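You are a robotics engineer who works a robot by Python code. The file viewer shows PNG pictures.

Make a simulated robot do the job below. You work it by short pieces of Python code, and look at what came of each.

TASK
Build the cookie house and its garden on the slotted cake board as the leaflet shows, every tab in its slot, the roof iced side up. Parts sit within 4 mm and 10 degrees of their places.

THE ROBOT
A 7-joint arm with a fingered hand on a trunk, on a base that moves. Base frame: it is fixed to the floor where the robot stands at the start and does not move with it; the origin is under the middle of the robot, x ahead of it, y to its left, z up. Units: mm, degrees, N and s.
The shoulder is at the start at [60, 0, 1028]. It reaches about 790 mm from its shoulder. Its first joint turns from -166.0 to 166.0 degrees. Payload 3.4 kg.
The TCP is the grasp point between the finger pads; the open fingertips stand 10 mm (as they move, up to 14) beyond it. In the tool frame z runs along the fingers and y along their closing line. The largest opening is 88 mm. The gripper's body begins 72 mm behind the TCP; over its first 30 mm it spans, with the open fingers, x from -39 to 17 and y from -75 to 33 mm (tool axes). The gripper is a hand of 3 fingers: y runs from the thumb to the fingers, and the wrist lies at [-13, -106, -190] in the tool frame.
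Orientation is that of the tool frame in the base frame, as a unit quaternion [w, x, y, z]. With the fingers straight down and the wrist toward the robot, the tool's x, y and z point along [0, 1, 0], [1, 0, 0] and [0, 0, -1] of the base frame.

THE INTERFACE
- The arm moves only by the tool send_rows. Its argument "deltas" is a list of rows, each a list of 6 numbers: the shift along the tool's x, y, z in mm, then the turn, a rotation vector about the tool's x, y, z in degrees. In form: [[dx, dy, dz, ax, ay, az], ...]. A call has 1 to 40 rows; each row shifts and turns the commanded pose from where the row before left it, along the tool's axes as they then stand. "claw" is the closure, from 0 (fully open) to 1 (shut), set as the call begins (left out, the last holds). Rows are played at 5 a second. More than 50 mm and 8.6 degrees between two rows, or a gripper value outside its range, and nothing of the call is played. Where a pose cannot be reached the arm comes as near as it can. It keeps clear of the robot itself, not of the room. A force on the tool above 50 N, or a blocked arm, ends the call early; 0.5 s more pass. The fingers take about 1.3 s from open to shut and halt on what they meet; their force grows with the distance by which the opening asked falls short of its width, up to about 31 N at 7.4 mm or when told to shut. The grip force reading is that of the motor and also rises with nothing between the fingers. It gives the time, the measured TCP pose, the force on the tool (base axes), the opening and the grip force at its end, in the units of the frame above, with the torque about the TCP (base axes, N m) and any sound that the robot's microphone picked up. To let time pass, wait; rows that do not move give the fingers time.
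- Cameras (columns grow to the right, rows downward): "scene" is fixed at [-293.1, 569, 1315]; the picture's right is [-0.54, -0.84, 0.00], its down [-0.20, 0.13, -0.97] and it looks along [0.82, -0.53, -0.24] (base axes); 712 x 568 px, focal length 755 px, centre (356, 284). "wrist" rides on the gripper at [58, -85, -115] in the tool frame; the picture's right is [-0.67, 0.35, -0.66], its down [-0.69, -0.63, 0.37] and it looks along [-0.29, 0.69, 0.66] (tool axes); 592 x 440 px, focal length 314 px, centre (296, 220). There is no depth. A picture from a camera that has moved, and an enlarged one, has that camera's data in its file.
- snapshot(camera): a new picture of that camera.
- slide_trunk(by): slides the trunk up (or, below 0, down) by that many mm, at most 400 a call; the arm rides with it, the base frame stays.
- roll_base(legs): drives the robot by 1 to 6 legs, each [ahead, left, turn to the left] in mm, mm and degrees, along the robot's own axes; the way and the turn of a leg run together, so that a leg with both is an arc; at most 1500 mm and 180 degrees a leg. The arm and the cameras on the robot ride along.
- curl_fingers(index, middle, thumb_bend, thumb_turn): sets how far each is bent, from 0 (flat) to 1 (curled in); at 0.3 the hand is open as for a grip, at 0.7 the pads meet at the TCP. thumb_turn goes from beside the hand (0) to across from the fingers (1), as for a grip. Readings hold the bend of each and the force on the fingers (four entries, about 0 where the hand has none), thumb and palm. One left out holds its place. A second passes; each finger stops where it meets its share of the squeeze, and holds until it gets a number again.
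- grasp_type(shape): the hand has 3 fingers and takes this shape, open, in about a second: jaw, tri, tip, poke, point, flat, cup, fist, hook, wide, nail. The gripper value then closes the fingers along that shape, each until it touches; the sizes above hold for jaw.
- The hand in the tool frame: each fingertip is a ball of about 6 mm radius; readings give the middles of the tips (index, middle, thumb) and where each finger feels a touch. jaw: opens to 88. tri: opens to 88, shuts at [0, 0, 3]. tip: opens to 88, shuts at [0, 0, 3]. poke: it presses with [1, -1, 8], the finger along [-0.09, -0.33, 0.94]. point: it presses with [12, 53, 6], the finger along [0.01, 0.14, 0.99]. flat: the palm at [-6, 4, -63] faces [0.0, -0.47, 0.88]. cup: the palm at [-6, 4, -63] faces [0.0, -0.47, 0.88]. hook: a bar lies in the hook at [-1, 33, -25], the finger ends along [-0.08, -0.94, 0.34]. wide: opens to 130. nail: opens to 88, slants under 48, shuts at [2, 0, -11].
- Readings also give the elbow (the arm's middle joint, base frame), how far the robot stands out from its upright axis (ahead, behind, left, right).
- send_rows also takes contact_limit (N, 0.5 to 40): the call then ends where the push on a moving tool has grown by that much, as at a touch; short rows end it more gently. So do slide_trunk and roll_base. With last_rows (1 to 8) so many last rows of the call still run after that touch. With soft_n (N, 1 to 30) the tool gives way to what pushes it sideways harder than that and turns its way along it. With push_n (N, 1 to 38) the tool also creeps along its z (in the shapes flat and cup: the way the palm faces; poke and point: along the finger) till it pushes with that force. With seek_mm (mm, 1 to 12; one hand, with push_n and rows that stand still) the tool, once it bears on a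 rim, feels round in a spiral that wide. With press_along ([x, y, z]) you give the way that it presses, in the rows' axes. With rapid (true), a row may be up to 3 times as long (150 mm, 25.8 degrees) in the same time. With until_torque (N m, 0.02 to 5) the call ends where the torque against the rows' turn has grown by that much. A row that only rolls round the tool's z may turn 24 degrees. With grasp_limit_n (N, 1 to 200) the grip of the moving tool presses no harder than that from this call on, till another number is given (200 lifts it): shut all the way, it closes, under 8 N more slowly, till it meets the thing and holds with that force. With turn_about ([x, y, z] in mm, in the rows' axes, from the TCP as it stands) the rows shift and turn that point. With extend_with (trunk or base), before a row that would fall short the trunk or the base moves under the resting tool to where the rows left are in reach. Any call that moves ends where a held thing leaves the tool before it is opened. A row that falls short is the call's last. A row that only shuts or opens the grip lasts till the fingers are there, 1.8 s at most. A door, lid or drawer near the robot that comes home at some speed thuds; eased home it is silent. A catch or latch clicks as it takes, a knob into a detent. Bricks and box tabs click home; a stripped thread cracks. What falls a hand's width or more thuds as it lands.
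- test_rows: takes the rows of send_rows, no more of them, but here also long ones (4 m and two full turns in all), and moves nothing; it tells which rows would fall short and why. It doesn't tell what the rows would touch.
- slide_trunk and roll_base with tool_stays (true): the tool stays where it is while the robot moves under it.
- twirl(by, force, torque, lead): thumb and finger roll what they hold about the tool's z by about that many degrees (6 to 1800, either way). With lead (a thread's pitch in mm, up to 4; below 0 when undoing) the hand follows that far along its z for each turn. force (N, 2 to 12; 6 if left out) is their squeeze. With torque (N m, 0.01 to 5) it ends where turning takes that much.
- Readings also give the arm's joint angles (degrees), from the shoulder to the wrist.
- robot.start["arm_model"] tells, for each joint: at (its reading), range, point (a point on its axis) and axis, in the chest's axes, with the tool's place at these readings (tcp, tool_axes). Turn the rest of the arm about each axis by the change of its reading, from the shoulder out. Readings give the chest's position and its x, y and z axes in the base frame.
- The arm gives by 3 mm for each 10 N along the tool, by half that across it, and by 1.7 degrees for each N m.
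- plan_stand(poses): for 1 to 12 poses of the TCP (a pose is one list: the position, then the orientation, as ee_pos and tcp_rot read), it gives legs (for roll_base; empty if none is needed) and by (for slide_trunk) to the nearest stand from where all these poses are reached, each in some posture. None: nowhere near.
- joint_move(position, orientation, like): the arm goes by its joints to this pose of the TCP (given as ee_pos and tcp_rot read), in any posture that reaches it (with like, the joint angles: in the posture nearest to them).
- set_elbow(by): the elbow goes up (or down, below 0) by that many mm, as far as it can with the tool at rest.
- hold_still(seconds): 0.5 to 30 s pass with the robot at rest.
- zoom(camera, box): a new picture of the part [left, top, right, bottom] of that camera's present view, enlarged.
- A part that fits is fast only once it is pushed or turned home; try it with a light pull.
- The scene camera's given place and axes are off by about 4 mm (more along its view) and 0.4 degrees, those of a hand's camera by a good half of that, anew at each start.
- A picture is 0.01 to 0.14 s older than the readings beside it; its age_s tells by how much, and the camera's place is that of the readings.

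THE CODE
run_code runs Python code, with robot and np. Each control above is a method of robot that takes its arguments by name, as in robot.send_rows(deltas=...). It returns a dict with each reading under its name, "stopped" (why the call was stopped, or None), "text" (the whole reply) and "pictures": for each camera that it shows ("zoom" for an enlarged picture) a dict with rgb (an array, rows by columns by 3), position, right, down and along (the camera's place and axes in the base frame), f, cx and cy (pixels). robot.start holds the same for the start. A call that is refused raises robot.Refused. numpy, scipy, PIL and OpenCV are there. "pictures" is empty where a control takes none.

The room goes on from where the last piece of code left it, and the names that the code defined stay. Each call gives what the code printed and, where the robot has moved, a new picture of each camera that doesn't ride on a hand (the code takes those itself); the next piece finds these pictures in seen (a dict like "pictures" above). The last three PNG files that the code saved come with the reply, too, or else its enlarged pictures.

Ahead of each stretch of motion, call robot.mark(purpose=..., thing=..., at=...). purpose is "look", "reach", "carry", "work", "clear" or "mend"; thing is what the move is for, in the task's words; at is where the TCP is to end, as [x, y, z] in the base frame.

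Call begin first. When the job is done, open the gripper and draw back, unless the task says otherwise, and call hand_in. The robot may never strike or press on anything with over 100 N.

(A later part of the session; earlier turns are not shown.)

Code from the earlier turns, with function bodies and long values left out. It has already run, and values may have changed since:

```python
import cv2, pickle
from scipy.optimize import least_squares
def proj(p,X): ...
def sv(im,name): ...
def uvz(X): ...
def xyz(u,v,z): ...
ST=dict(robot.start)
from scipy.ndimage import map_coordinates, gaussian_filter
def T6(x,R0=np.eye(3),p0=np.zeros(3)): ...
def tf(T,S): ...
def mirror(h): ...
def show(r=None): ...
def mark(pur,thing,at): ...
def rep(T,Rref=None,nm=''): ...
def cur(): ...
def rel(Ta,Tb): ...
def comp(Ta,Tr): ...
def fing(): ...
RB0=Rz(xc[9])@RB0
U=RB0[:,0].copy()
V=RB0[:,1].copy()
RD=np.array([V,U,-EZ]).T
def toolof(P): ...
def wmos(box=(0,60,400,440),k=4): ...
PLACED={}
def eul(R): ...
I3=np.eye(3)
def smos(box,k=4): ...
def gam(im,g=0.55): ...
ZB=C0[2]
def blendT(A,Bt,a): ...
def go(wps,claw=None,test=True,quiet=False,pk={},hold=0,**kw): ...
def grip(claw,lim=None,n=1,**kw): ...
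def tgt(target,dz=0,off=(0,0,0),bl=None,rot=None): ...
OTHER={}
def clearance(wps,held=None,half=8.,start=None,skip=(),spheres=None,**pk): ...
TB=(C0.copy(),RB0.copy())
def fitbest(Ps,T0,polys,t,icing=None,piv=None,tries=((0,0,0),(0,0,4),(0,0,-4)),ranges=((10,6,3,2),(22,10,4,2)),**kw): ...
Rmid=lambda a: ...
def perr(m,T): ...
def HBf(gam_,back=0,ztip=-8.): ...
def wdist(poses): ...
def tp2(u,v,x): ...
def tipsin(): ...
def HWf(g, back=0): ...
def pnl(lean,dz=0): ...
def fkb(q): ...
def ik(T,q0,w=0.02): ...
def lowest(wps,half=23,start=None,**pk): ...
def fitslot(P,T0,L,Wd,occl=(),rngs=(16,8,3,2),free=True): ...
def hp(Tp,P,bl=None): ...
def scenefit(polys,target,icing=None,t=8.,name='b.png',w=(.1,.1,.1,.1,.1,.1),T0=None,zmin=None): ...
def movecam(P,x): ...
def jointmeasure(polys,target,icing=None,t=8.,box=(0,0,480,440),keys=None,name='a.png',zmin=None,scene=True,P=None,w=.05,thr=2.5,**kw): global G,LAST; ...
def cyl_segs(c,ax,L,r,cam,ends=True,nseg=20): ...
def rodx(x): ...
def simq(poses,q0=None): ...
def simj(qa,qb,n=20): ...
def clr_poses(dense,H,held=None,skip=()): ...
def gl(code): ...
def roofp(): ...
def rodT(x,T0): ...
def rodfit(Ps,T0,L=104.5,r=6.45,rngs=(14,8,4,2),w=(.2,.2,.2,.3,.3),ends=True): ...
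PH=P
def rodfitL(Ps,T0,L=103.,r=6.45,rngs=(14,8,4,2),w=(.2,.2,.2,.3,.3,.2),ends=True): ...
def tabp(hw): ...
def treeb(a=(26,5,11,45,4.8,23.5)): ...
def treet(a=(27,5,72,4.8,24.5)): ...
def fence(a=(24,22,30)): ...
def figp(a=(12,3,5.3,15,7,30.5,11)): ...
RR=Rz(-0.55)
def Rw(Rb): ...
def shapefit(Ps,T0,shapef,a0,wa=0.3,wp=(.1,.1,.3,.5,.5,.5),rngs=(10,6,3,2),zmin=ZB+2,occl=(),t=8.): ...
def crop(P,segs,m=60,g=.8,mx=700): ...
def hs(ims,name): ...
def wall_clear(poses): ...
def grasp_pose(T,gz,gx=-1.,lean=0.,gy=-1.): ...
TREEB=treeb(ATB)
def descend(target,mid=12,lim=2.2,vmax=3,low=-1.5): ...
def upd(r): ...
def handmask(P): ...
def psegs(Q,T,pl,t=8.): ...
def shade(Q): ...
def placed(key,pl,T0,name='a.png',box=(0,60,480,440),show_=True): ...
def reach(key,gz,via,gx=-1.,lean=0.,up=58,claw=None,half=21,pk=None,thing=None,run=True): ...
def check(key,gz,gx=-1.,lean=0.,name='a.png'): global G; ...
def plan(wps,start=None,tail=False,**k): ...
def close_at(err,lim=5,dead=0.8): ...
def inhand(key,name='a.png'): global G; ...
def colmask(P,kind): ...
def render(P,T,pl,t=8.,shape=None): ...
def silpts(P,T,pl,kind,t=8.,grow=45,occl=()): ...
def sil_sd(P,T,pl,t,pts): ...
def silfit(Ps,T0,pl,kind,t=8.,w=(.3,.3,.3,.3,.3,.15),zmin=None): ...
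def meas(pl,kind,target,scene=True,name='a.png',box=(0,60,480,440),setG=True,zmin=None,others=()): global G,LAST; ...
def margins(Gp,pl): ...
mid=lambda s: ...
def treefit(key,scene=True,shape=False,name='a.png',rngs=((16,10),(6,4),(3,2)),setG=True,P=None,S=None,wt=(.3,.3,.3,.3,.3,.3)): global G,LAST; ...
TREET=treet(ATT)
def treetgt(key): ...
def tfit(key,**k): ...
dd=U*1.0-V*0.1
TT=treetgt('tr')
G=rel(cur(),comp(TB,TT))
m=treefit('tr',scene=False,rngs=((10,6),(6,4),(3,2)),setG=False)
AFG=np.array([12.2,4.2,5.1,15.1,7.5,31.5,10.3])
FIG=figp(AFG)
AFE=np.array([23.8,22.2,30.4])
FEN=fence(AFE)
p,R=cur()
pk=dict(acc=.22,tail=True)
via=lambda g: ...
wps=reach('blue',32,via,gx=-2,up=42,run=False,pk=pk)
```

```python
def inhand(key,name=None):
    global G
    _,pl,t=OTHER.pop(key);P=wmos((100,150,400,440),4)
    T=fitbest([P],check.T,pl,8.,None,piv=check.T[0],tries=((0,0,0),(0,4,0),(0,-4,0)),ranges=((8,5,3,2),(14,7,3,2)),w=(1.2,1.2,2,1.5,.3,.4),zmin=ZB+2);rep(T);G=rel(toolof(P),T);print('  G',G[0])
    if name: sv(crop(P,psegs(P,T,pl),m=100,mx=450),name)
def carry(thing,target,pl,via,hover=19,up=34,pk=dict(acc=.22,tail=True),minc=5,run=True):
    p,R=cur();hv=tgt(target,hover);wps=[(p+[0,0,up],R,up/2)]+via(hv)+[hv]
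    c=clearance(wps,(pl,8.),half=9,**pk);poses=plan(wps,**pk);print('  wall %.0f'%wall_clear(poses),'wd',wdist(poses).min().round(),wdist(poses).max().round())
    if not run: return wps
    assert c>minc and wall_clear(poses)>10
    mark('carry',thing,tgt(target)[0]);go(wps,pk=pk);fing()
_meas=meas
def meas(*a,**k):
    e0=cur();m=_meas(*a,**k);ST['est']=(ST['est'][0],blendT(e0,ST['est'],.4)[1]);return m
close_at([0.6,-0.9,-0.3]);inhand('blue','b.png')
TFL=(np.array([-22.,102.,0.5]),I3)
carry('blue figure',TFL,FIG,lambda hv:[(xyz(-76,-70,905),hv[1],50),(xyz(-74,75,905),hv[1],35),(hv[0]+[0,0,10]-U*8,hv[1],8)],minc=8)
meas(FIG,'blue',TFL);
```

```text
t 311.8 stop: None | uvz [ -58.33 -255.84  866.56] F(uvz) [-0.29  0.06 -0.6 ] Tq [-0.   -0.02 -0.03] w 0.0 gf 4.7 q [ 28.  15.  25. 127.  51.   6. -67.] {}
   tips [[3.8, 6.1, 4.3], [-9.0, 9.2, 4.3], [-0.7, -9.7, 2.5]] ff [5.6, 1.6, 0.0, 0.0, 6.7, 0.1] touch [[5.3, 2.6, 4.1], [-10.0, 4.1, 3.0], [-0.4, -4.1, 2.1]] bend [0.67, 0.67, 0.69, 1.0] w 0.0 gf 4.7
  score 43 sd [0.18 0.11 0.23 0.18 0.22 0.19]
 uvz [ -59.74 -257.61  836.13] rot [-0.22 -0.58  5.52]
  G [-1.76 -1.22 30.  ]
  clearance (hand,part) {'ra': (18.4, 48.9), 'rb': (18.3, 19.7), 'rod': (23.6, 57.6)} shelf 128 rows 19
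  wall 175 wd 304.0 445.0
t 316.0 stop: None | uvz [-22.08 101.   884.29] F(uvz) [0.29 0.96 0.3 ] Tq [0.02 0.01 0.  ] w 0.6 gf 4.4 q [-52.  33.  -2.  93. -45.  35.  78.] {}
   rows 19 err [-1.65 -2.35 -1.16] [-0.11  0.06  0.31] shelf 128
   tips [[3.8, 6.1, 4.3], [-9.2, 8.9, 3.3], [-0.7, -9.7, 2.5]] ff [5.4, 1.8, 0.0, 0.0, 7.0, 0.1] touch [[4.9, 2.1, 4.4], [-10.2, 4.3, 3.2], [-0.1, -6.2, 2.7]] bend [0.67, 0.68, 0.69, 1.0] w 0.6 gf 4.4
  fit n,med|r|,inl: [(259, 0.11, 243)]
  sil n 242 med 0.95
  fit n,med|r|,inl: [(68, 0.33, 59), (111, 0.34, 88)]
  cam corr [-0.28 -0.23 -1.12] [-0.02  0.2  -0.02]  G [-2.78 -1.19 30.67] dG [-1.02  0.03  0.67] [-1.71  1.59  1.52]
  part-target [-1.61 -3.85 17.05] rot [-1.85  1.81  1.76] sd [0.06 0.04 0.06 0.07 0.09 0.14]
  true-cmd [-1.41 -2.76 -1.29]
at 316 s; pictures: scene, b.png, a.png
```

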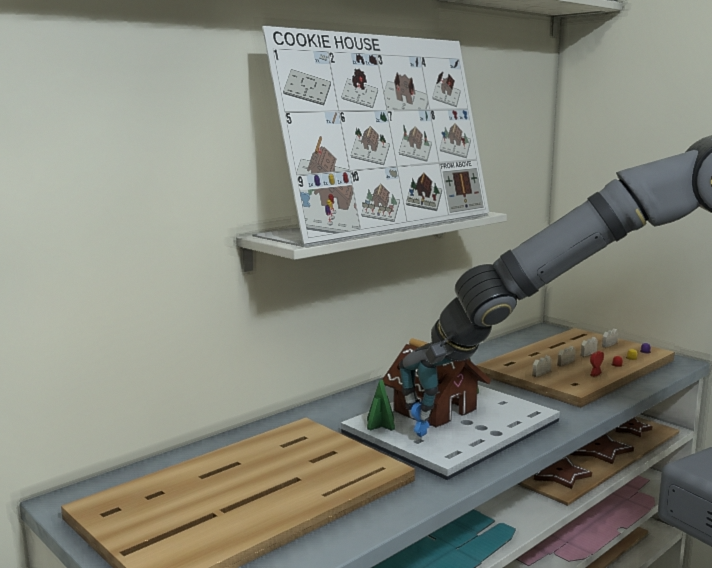

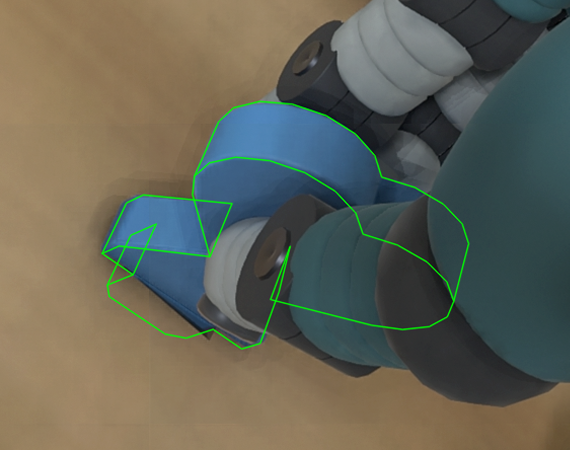

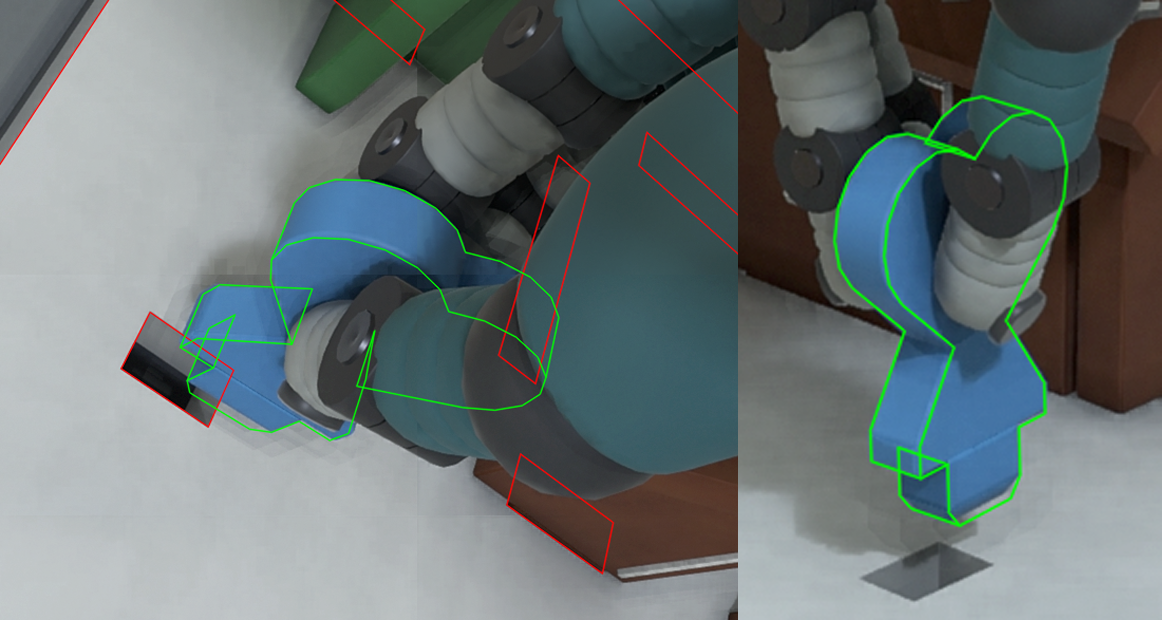

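```python
def meas(*a,**k):
    e0=cur();m=_meas(*a,**k);ST['est']=(m['Tv'][0]*.85+e0[0]*.15,blendT(e0,m['Tv'],.35)[1]);return m
ST['est']=(LAST['Tv'][0]*.9+cur()[0]*.1,cur()[1])
descend(TFL)
meas(FIG,'blue',TFL);
```

```text
t 318.1 stop: None | uvz [-21.54 104.59 866.45] F(uvz) [ 0.26 -0.76  0.2 ] Tq [0.   0.01 0.03] w 0.7 gf 5.1 q [-56.  35.  -5.  95. -48.  31.  86.] {}
   tips [[3.8, 6.1, 4.3], [-9.2, 8.5, 3.4], [0.3, -8.5, 3.4]] ff [5.4, 1.9, 0.1, 0.0, 6.9, 0.0] touch [[5.2, 2.2, 3.5], [-8.7, 3.7, 2.7], [-0.4, -5.7, 3.0]] bend [0.66, 0.68, 0.69, 1.0] w 0.7 gf 5.1
  fit n,med|r|,inl: [(233, 0.16, 228)]
  sil n 231 med 0.71
  fit n,med|r|,inl: [(53, 0.35, 42), (90, 0.19, 81)]
  cam corr [ 0.44 -0.55 -0.75] [ 0.02  0.05 -0.03]  G [-3.86 -1.   30.33] dG [-1.09  0.19 -0.34] [-2.72 -0.34 -1.47]
  part-target [0.2  0.7  0.13] rot [-2.95 -0.38 -1.4 ] sd [0.11 0.1  0.07 0.18 0.16 0.16]
  true-cmd [0.15 1.93 1.32]
at 318 s; pictures: scene, a.png
```

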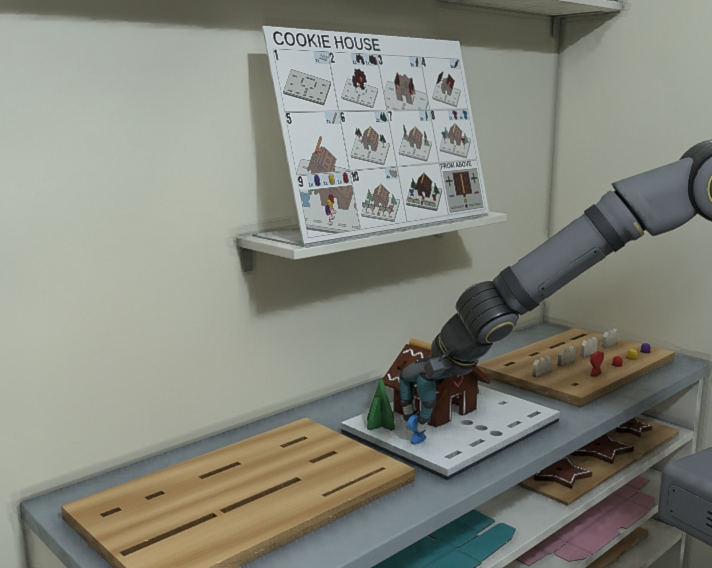

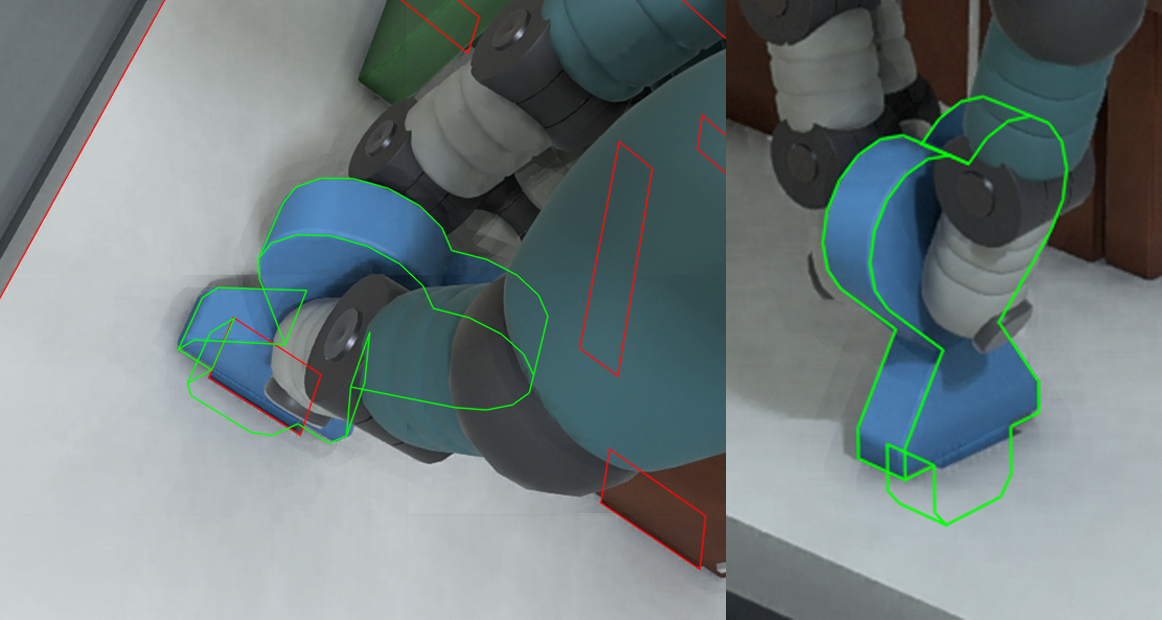

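```python
def meas(*a,**k):
    e0=cur();pr=ST.get('prior');m=_meas(*a,**k);b=pr if pr is not None else e0
    ST['est']=(m['Tv'][0]*.68+b[0]*.32,blendT(e0,m['Tv'],.35)[1]);return m
def release(thing,key,pl,kind,target,scene=True,claw=.65,name='b.png'):
    global G
    p,R=cur();mark('clear',thing,p+[0,0,40]);grip(claw)
    G=rel(cur(),comp(TB,target));e=cur();m=_meas(pl,kind,target,scene=scene,name=name);ST['est']=e;PLACED[key]=(m['Tr'],pl,8.)
    d=m['Tr'][0]-target[0];a=eul(m['Tr'][1]@target[1].T);return np.abs(d).max()<2 and np.abs(a).max()<5
ok=release('blue figure','blue',FIG,'blue',TFL);assert ok
p,R=cur();pk=dict(acc=.22,tail=True)
via=lambda g:[(p+[0,0,38],R,16),(xyz(-85,72,912),RD,30),(xyz(-85,-80,915),RD,50)]
reach('red',32,via,gx=-2,up=42,pk=pk,thing='red figure');print(margins(G,FIG))
```

```text
t 319.6 stop: None | uvz [-21.25 105.5  866.89] F(uvz) [-0.2   0.04 -0.4 ] Tq [0.   0.02 0.  ] w 32.0 gf 0.2 q [-56.  35.  -5.  95. -48.  31.  86.] {}
   tips [[5.4, 21.7, 3.7], [-9.1, 21.2, 2.2], [0.5, -22.6, 2.6]] ff [0.1, 0.0, 0.0, 0.0, 0.0, 0.1] touch None bend [0.56, 0.56, 0.54, 1.0] w 32.0 gf 0.2
  fit n,med|r|,inl: [(226, 0.11, 221)]
  sil n 213 med 0.42
  fit n,med|r|,inl: [(53, 0.32, 50), (88, 0.36, 79)]
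  cam corr [ 0.33 -0.5  -0.8 ] [ 0.03  0.05 -0.03]  G [-4.71 -0.97 30.59] dG [ 0.03 -0.12  0.32] [ 0.11 -0.25 -0.72]
  part-target [-0.36  0.36 -0.48] rot [ 0.07 -0.22 -0.71] sd [0.09 0.09 0.08 0.16 0.15 0.19]
  clearance (hand,part) {'rb': (18.6, 99.0), 'blue': (9.0, 99.0), 'red': (9.5, 99.0)} shelf 124 rows 23
  wall 177 wd 296.0 440.0
t 325.5 stop: None | uvz [ -61.46 -326.19  866.07] F(uvz) [-0.29 -0.45  0.  ] Tq [ 0.02 -0.01 -0.01] w 32.3 gf 0.1 q [  4.  18. -12. 121.  71.  20. -90.] {}
   rows 23 err [-1.28  0.32 -2.38] [ 0.44  0.08 -0.43] shelf 124
  score 39 sd [0.2  0.11 0.27 0.17 0.18 0.23]
 uvz [ -60.46 -329.33  836.22] rot [ 0.31  0.2  -0.98]
  G [-2.7   1.21 30.69] to go [ 2.28 -0.71  1.29] [-0.1   0.14  0.03]
([[8.0, 27.4], [-6.3, 27.2], [2.9, 28.0]], array([ 7. ,  8. , 10.9]))
at 325 s; pictures: scene, b.png, a.png
```

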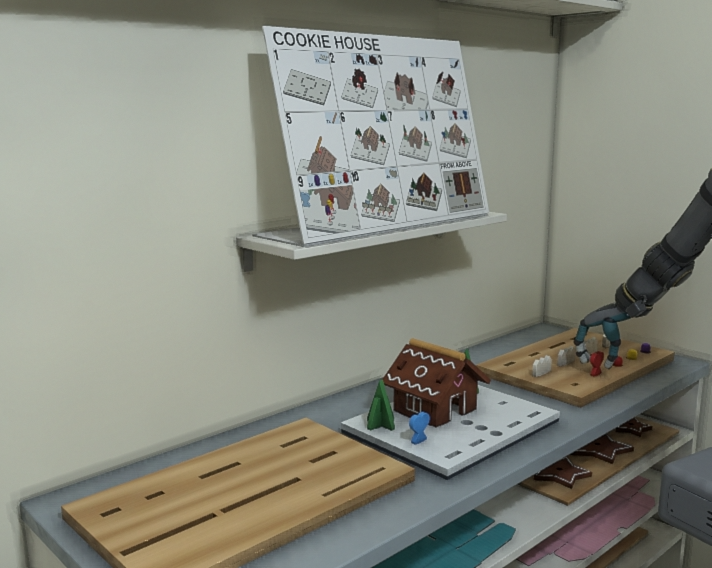

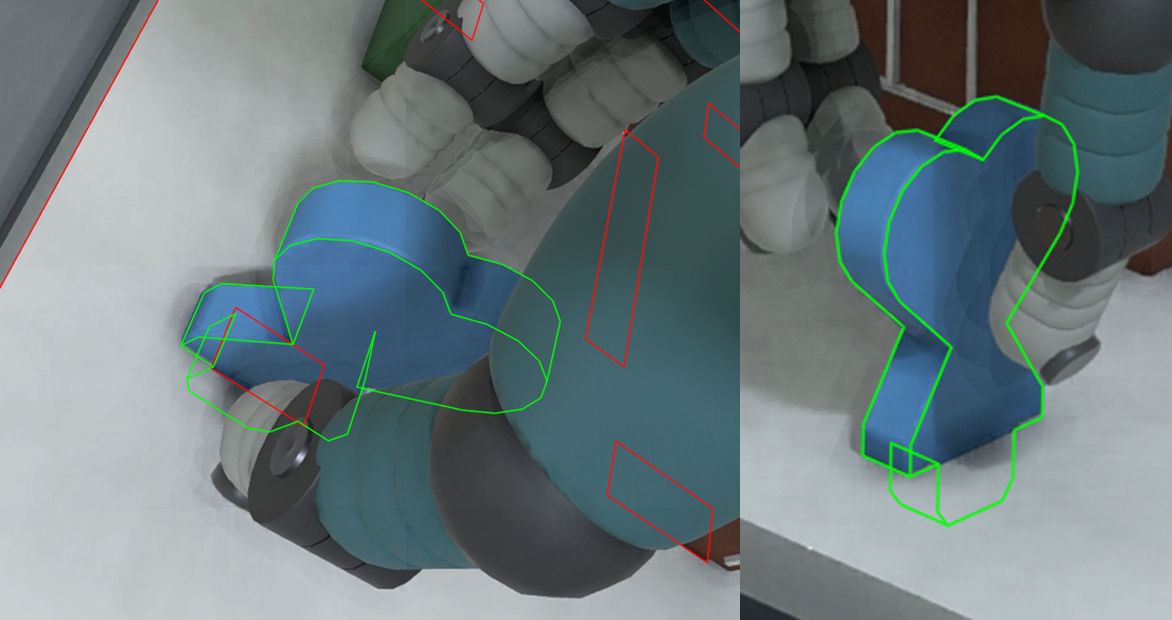

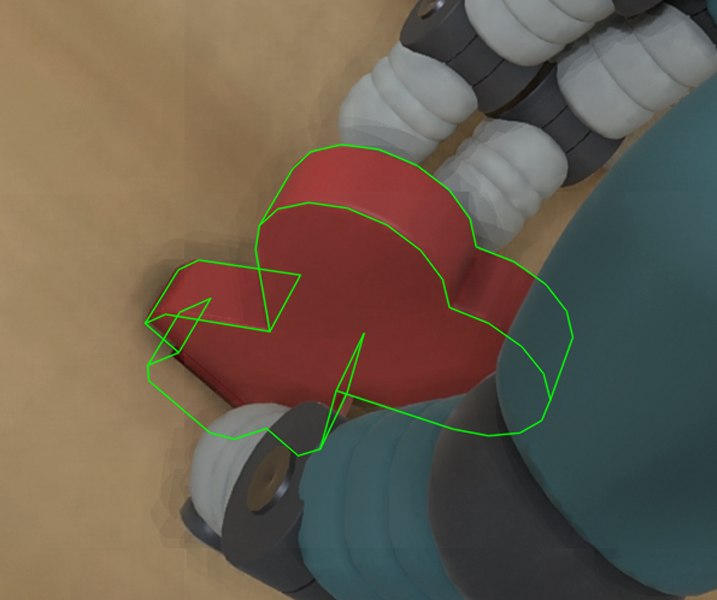

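```python
close_at([1.3,-0.3,0.6]);inhand('red','b.png')
TFR=(np.array([-22.,-102.,0.5]),I3)
carry('red figure',TFR,FIG,lambda hv:[(hv[0]+[0,0,16]-V*35-U*8,hv[1],25)],minc=8)
meas(FIG,'red',TFR);
```

```text
t 327.1 stop: None | uvz [ -59.32 -325.64  866.05] F(uvz) [-0.1   0.02  0.  ] Tq [0.01 0.01 0.  ] w 2.8 gf 5.1 q [  4.  18. -12. 121.  71.  21. -89.] {}
   tips [[4.9, 5.8, 3.6], [-9.5, 5.0, 3.6], [-0.4, -12.3, 3.0]] ff [1.2, 1.1, 0.0, 0.0, 2.1, 0.0] touch [[6.8, 0.6, 4.2], [-8.9, -0.5, 4.1], [0.0, -8.0, 2.2]] bend [0.69, 0.7, 0.65, 1.0] w 2.8 gf 5.1
  score 35 sd [0.17 0.13 0.28 0.21 0.22 0.27]
 uvz [ -59.43 -329.03  836.18] rot [-0.06 -6.83 -6.18]
  G [-2.93 -1.09 30.44]
  clearance (hand,part) {'ra': (22.2, 20.0)} shelf 112 rows 14
  wall 168 wd 346.0 381.0
t 330.3 stop: None | uvz [-18.37 -99.57 886.24] F(uvz) [ 0.57 -0.22 -0.2 ] Tq [ 0.01 -0.04  0.03] w 4.1 gf 5.1 q [-44.  21. -27. 112.  22.  20. -14.] {}
   rows 14 err [-0.79 -0.52  0.66] [-0.37 -0.    0.22] shelf 112
   tips [[6.1, 6.0, 2.8], [-9.6, 3.6, 2.4], [0.8, -11.0, 1.7]] ff [3.1, 2.7, 0.1, 0.0, 5.8, 0.0] touch [[6.4, 2.1, 2.8], [-9.7, -1.5, 3.2], [0.2, -7.4, 2.2]] bend [0.7, 0.71, 0.65, 1.0] w 4.1 gf 5.1
  fit n,med|r|,inl: [(205, 0.32, 165)]
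  sil n 232 med 0.95
  fit n,med|r|,inl: [(65, 0.56, 46), (115, 0.31, 96)]
  cam corr [ 0.2  -0.91 -0.07] [-0.03  0.04 -0.08]  G [-2.09 -3.39 29.51] dG [ 0.84 -2.3  -0.93] [ 0.18  5.99 -4.  ]
  part-target [-2.87 -1.27 20.96] rot [-0.19  5.99 -3.96] sd [0.04 0.03 0.05 0.08 0.1  0.19]
  true-cmd [-0.62 -1.69  0.74]
at 330 s; pictures: scene, b.png, a.png
```

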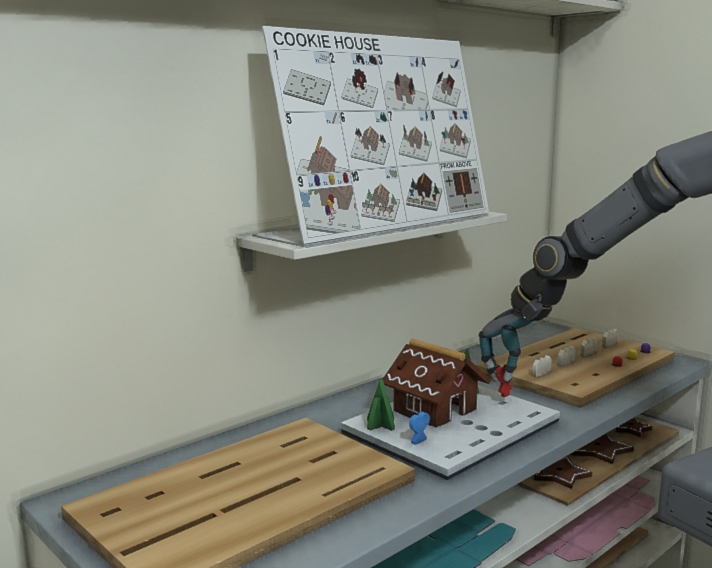

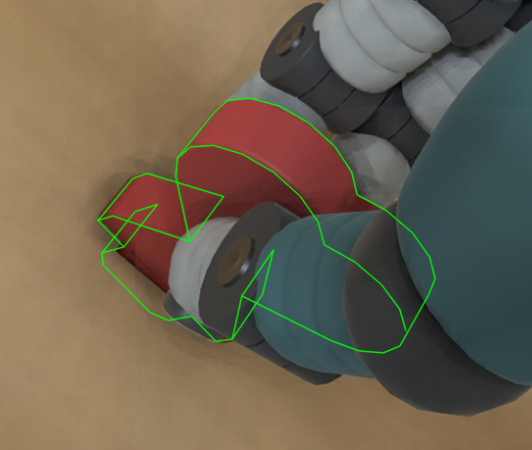

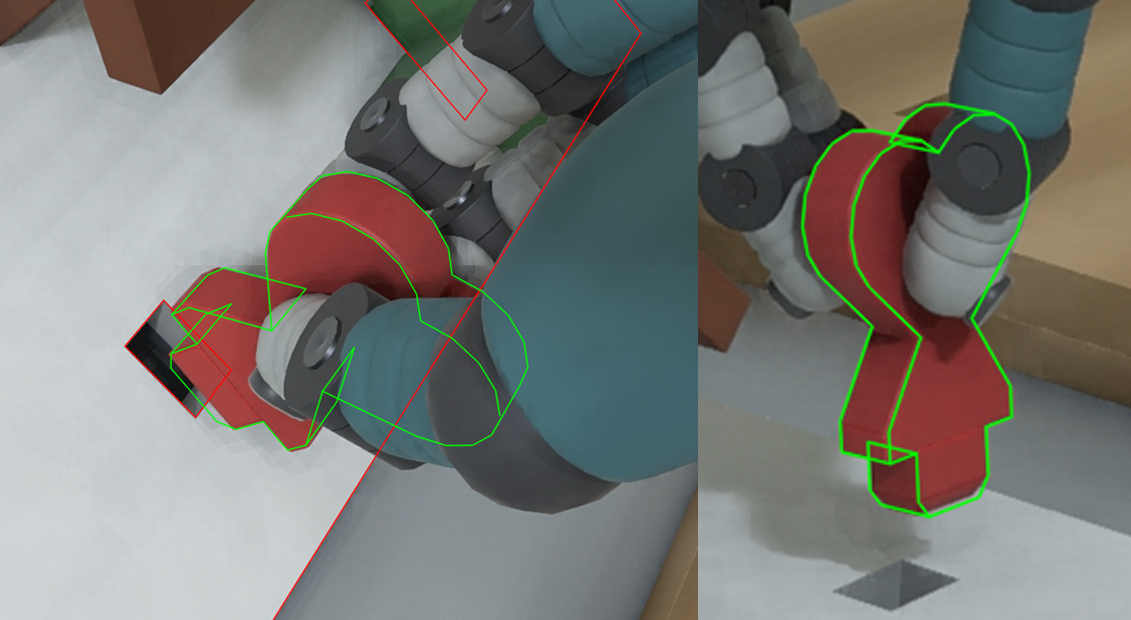

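```python
descend(TFR,mid=13)
meas(FIG,'red',TFR);
```

```text
t 332.7 stop: None | uvz [-19.09 -98.73 864.87] F(uvz) [-0.18  0.14  1.4 ] Tq [-0.   -0.01 -0.02] w 4.1 gf 5.1 q [-31.  20. -11. 118.  31.   7. -30.] {}
   tips [[4.7, 6.2, 2.7], [-9.6, 3.6, 2.4], [0.0, -12.3, 2.3]] ff [3.5, 2.8, 0.0, 0.0, 5.8, 0.0] touch [[6.6, 2.5, 3.2], [-8.7, -0.6, 3.8], [-0.9, -6.5, 2.0]] bend [0.7, 0.71, 0.65, 1.0] w 4.1 gf 5.1
  fit n,med|r|,inl: [(167, 0.4, 103)]
  sil n 212 med 0.86
  fit n,med|r|,inl: [(52, 0.34, 43), (86, 0.26, 81)]
  cam corr [ 0.19 -1.09 -0.85] [-0.14  0.1   0.09]  G [-2.16 -3.44 29.43] dG [-0.07 -0.04 -0.09] [ 0.73 -0.53  0.27]
  part-target [-0.87 -0.14 -0.4 ] rot [ 0.33 -0.5   0.36] sd [0.1  0.08 0.06 0.15 0.17 0.18]
  true-cmd [-0.84  0.15  0.99]
at 333 s; pictures: scene, a.png
```

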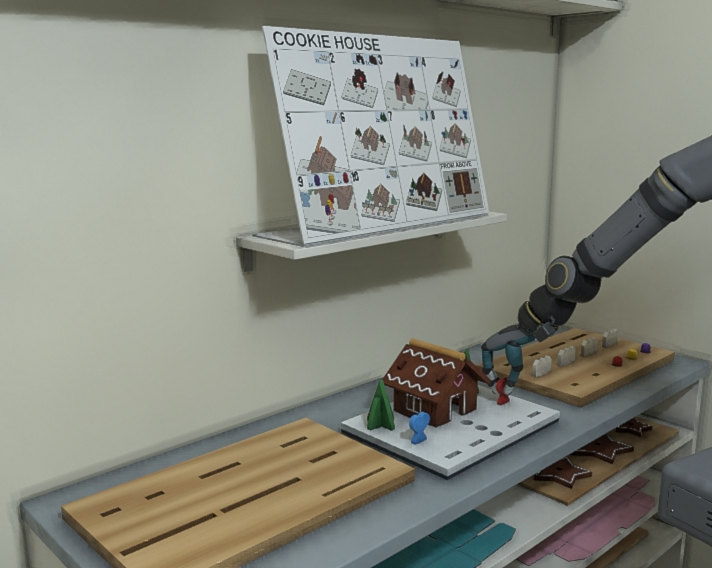

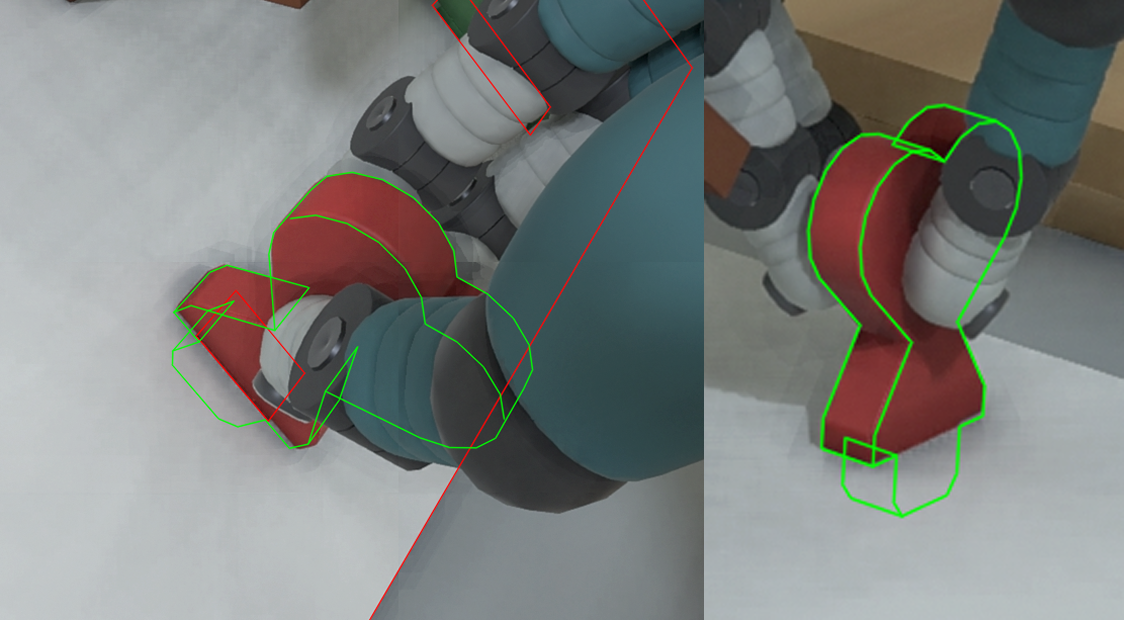

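```python
print(release('red figure','red',FIG,'red',TFR,name='a.png'))
z=robot.zoom(camera='scene',box=[298,168,366,236])['pictures']['zoom'];z2=robot.zoom(camera='scene',box=[355,162,425,230])['pictures']['zoom'];hs([z['rgb'],z2['rgb']],'b.png')
SG3=smos([600,330,665,380],6);sv(cv2.resize(SG3['rgb'],None,fx=3,fy=3,interpolation=cv2.INTER_CUBIC),'c.png')
```

```text
t 334.1 stop: None | uvz [-19.27 -98.95 865.08] F(uvz) [0.74 0.67 0.1 ] Tq [ 0.04 -0.01  0.02] w 29.6 gf 0.1 q [-31.  20. -11. 118.  31.   7. -30.] {}
   tips [[5.0, 21.6, 2.8], [-10.1, 21.0, 3.2], [0.5, -22.3, 2.6]] ff [0.1, 0.1, 0.0, 0.0, 0.1, 0.1] touch None bend [0.56, 0.56, 0.57, 1.0] w 29.6 gf 0.1
  fit n,med|r|,inl: [(156, 0.36, 103)]
  sil n 202 med 0.97
  fit n,med|r|,inl: [(58, 0.32, 51), (110, 0.29, 103)]
  cam corr [ 0.3  -1.26 -0.99] [-0.1   0.07  0.07]  G [-2.13 -3.28 28.92] dG [ 0.25 -0.52  0.23] [ 0.47 -0.16  0.85]
  part-target [-0.7  -0.18 -0.51] rot [ 0.32 -0.1   0.86] sd [0.09 0.08 0.04 0.15 0.15 0.18]
True
at 334 s; pictures: scene, a.png, b.png, c.png
```

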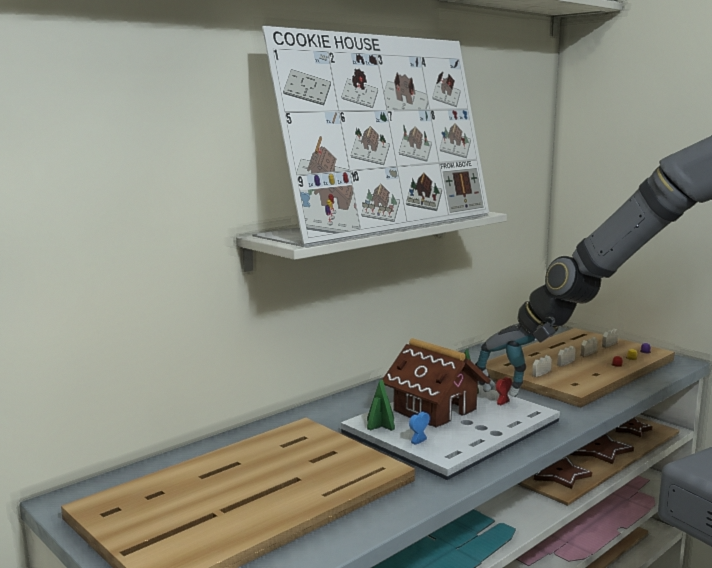

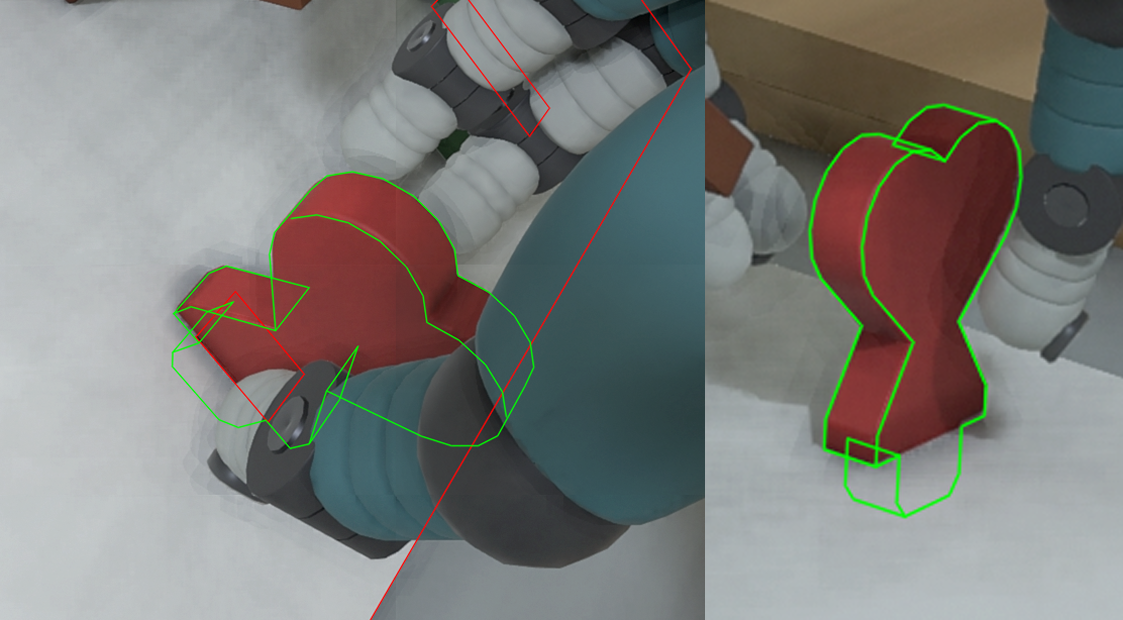

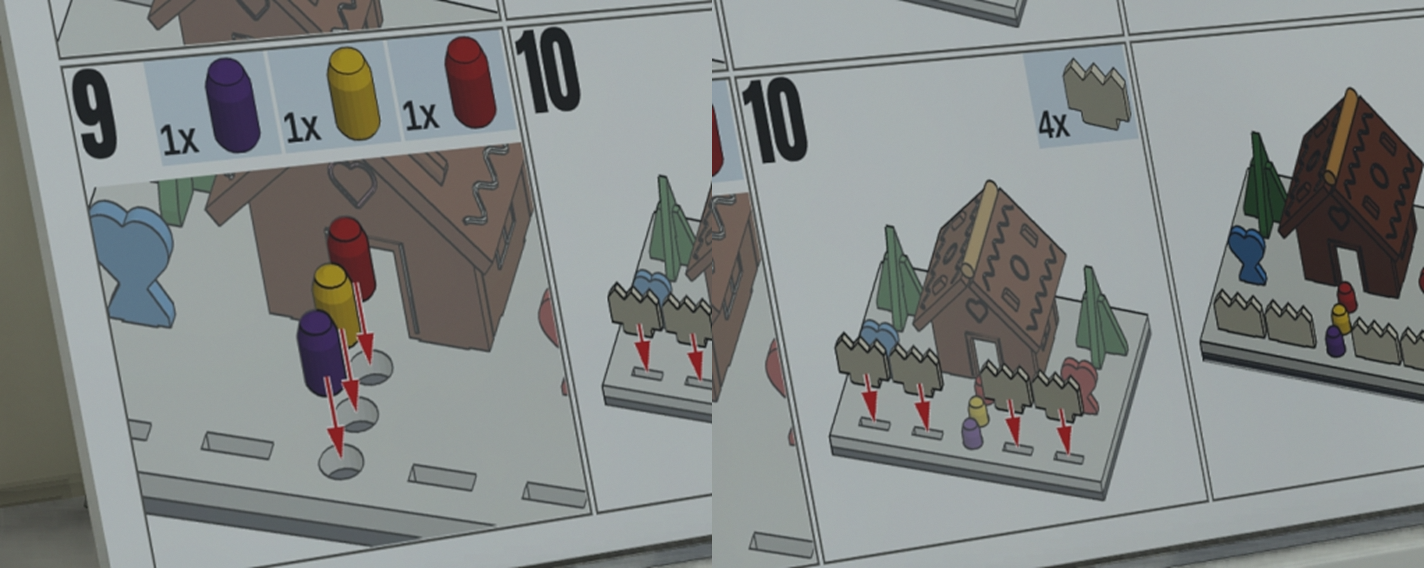

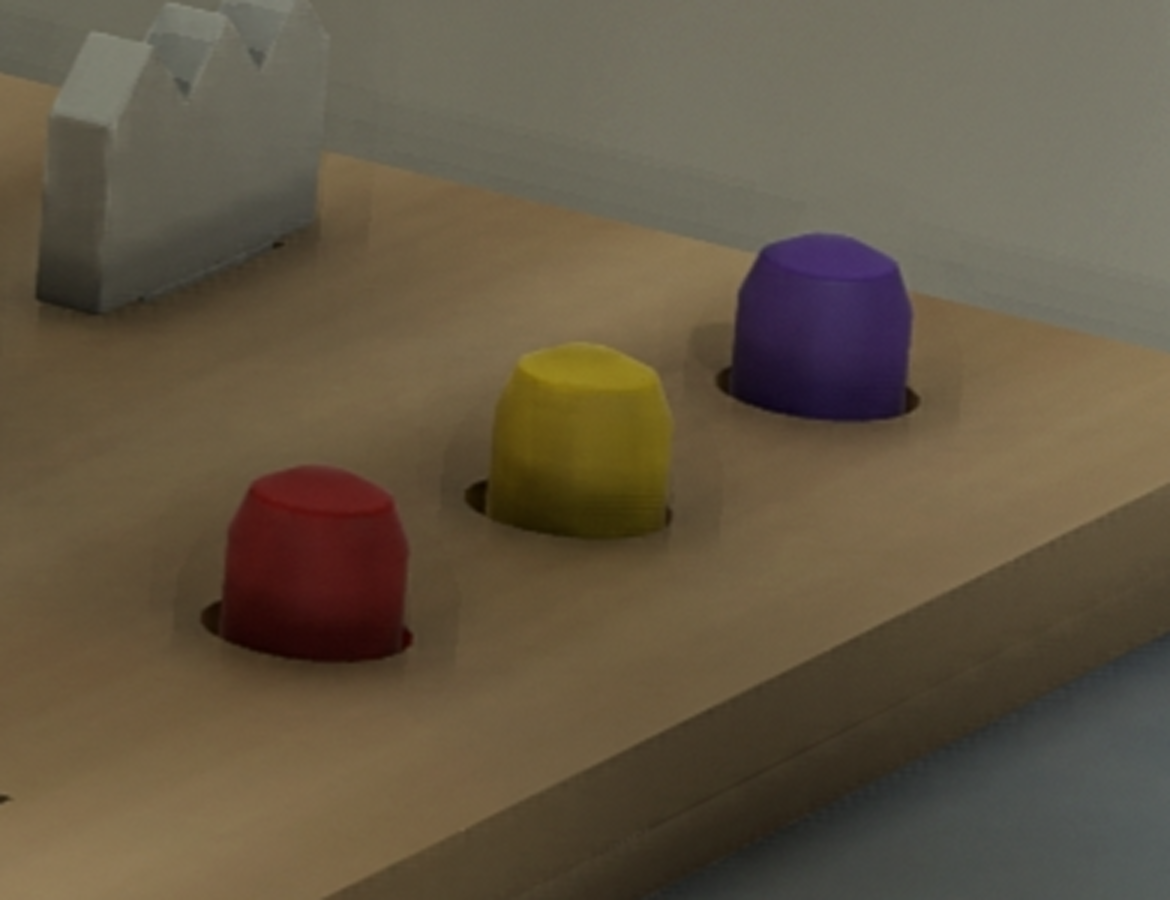

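```python
from scipy.spatial import ConvexHull
GPROF=np.array([(7.3,-9.5),(9,-7.8),(9,9.3),(7.1,15.3),(0.3,17.5)])
GUMP=[mirror([(0,-9.5),(9,-9.5),(9,9.3),(7.1,15.3),(0,17.5)])]
_a=np.linspace(0,2*np.pi,40,endpoint=False)
def gumpts(prof,zl=None):
    pr=prof.copy()
    if zl is not None and zl>pr[0,1]: pr=np.array([(np.interp(zl,pr[:,1],pr[:,0]),zl)]+[q for q in pr if q[1]>zl])
    return np.concatenate([np.c_[r*np.cos(_a),r*np.sin(_a),np.full(len(_a),h)] for r,h in pr])
def gumhull(Q,T,prof,zl=None):
    uv=proj(Q,tf(T,gumpts(prof,zl)));h=ConvexHull(uv);return uv[h.vertices],h.equations
def gumfit(Ps,T0,kind,w=(.2,.2,.2,.3,.3),prof=None,free=False,zmin=ZB+.3,name=None,grow=70):
    prof=GPROF if prof is None else prof;obs=[]
    Tf=lambda x:T6(np.r_[RB0@x[:3],RB0@np.r_[x[3:5],0]],T0[1],T0[0])
    def pf(x):
        if not free: return prof
        q=prof.copy();q[1:3,0]+=x[5];q[2,1]+=x[6];q[3]+=x[7:9];q[4,1]+=x[9];q[0]+=x[10:12];q[1,1]+=x[12];return q
    for Q in Ps:
        C=colmask(Q,kind);hp,_=gumhull(Q,T0,prof);near=np.zeros(C.shape,np.uint8);cv2.fillConvexPoly(near,hp.astype(np.int32),1);g_=int(grow*(1 if Q['cam']=='wrist' else .4));near=cv2.dilate(near,np.ones((g_,g_),np.uint8))>0
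        n,lab=cv2.connectedComponents(C.astype(np.uint8));keep=np.zeros_like(C)
        for i in np.unique(lab[near&C]):
            c=lab==i
            if c.sum()>25 and (c&near).sum()>0.7*c.sum(): keep|=c
        cs,_=cv2.findContours(keep.astype(np.uint8),cv2.RETR_LIST,cv2.CHAIN_APPROX_NONE)
        pts=np.concatenate([c[::2,0] for c in cs]).astype(float)+.5 if cs else np.zeros((0,2))
        # sub-pixel: move each point to the strongest colour edge along the outline normal
        im=cv2.GaussianBlur(Q['rgb'].astype(np.float32),(0,0),1.0);kb=cv2.GaussianBlur(keep.astype(np.float32),(0,0),2.5);gy,gx=np.gradient(kb);ij=pts[:,::-1].astype(int)
        nn=-np.c_[gx[ij[:,0],ij[:,1]],gy[ij[:,0],ij[:,1]]];nn/=np.linalg.norm(nn,axis=1)[:,None]+1e-9;s=np.arange(-3,3.01,.25);Gp=pts[:,None]+s[None,:,None]*nn[:,None]
        pr=np.stack([map_coordinates(im[...,c],[Gp[...,1]-.5,Gp[...,0]-.5],order=1,mode='nearest') for c in range(3)],-1);gr=np.linalg.norm(pr[:,4:]-pr[:,:-4],axis=-1)**3
        pts=pts+nn*((gr*s[2:-2]).sum(1)/(gr.sum(1)+1e-9))[:,None]
        mk=cv2.dilate(Q['mask'].astype(np.uint8),np.ones((7,7),np.uint8))>0 if 'mask' in Q else np.zeros_like(C)
        obs.append((pts,~mk[ij[:,0],ij[:,1]],nn))
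    x=np.zeros(13 if free else 5)
    for fs in(20,12,7,4,2.5,1.5,1):
        zl=zmin-Tf(x)[0][2];sel=[]
        for Q,(pts,fr,nn) in zip(Ps,obs):
            _,E=gumhull(Q,Tf(x),pf(x),zl);D=pts@E[:,:2].T+E[:,2];j=D.argmax(1);d=D.max(1);al=(E[j,:2]*nn).sum(1)
            low=np.zeros(len(pts),bool)
            if zl>prof[0,1]:
                _,E2=gumhull(Q,Tf(x),pf(x),zl-3);low=abs((pts@E2[:,:2].T+E2[:,2]).max(1)-d)>.7
            sel.append(((fr&(al>.8)&(d>-4*fs))|(d>0))&~low)
        def rr(x):
            out=[]
            for Q,(pts,fr,nn),s_ in zip(Ps,obs,sel):
                _,E=gumhull(Q,Tf(x),pf(x),zl);out.append((pts[s_]@E[:,:2].T+E[:,2]).max(1))
            rr.r=out;r=np.concatenate(out);return np.r_[np.sign(r)*np.sqrt(np.log1p((r/fs)**2))*min(fs,1.5)*.5,x[:5]*np.array(w),x[5:]*.5]
        sol=least_squares(rr,x,diff_step=None);x=sol.x
    rr(x);gumfit.sd=np.sqrt(np.diag(np.linalg.inv(sol.jac.T@sol.jac)));T=Tf(x);gumfit.prof=pf(x)
    print('  gum',[(len(r),round(float(np.median(abs(r))),2)) for r in rr.r if len(r)],'uvz',uvz(T[0]),'axis deg',np.degrees(RB0.T@T[1][:,2])[:2],'sd',gumfit.sd[:5])
    ims=[]
    for Q,(pts,fr,nn),s_ in zip(Ps,obs,sel):
        hp,_=gumhull(Q,T,pf(x),zmin-T[0][2]);mg=130 if Q['cam']=='wrist' else 60;l,t=np.maximum(hp.min(0)-mg,0).astype(int);r,b=(hp.max(0)+mg).astype(int);f=460/(b-t)
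        im=cv2.resize(gam(Q['rgb'][t:b,l:r].astype(float),.8),None,fx=f,fy=f,interpolation=cv2.INTER_CUBIC)
        cv2.polylines(im,[(((hp-[l,t])*f-.5)*16).astype(np.int32)],True,(0,255,0),1,cv2.LINE_AA,4)
        for q in pts[s_][::3]: cv2.circle(im,tuple(((q-[l,t])*f).astype(int)),1,(0,255,255),-1)
        ims.append(im)
    gumfit.ims=ims
    if name: hs(ims,name)
    return T
ims=[];GUM={}
for k,v0,c in(('gred',-400,'red'),('gyel',-457,'yellow'),('gpur',-513,'purple')):
    T=gumfit([SG3,PH],(xyz(-61,v0,ZB+.3),RB0),c,w=(.1,.1,3,5,5),free=True,grow=40);print(gumfit.prof.round(1).tolist());GUM[k]=T;ims.append(gumfit.ims[0])
hs(ims,'a.png')
```

```text
gum [(42, 0.52), (36, 1.17)] uvz [ -63.99 -401.5   836.28] axis deg [ 0. -0.] sd [0.21 0.49 0.32 0.2  0.2 ]
[[7.3, -9.5], [4.7, -7.8], [4.7, 9.3], [6.3, 15.6], [0.3, 18.1]]
  gum [(69, 0.2), (41, 0.12)] uvz [ -62.23 -461.81  836.15] axis deg [-0.01 -0.  ] sd [0.14 0.33 0.32 0.2  0.2 ]
[[7.3, -9.5], [8.8, -7.8], [8.8, 8.9], [6.8, 14.3], [0.3, 17.1]]
  gum [(65, 0.18), (32, 0.18)] uvz [ -62.65 -515.93  836.21] axis deg [0.01 0.  ] sd [0.18 0.42 0.32 0.2  0.2 ]
[[7.3, -9.5], [8.7, -7.8], [8.7, 9.3], [6.8, 14.1], [0.3, 17.0]]
at 334 s; pictures: a.png
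```

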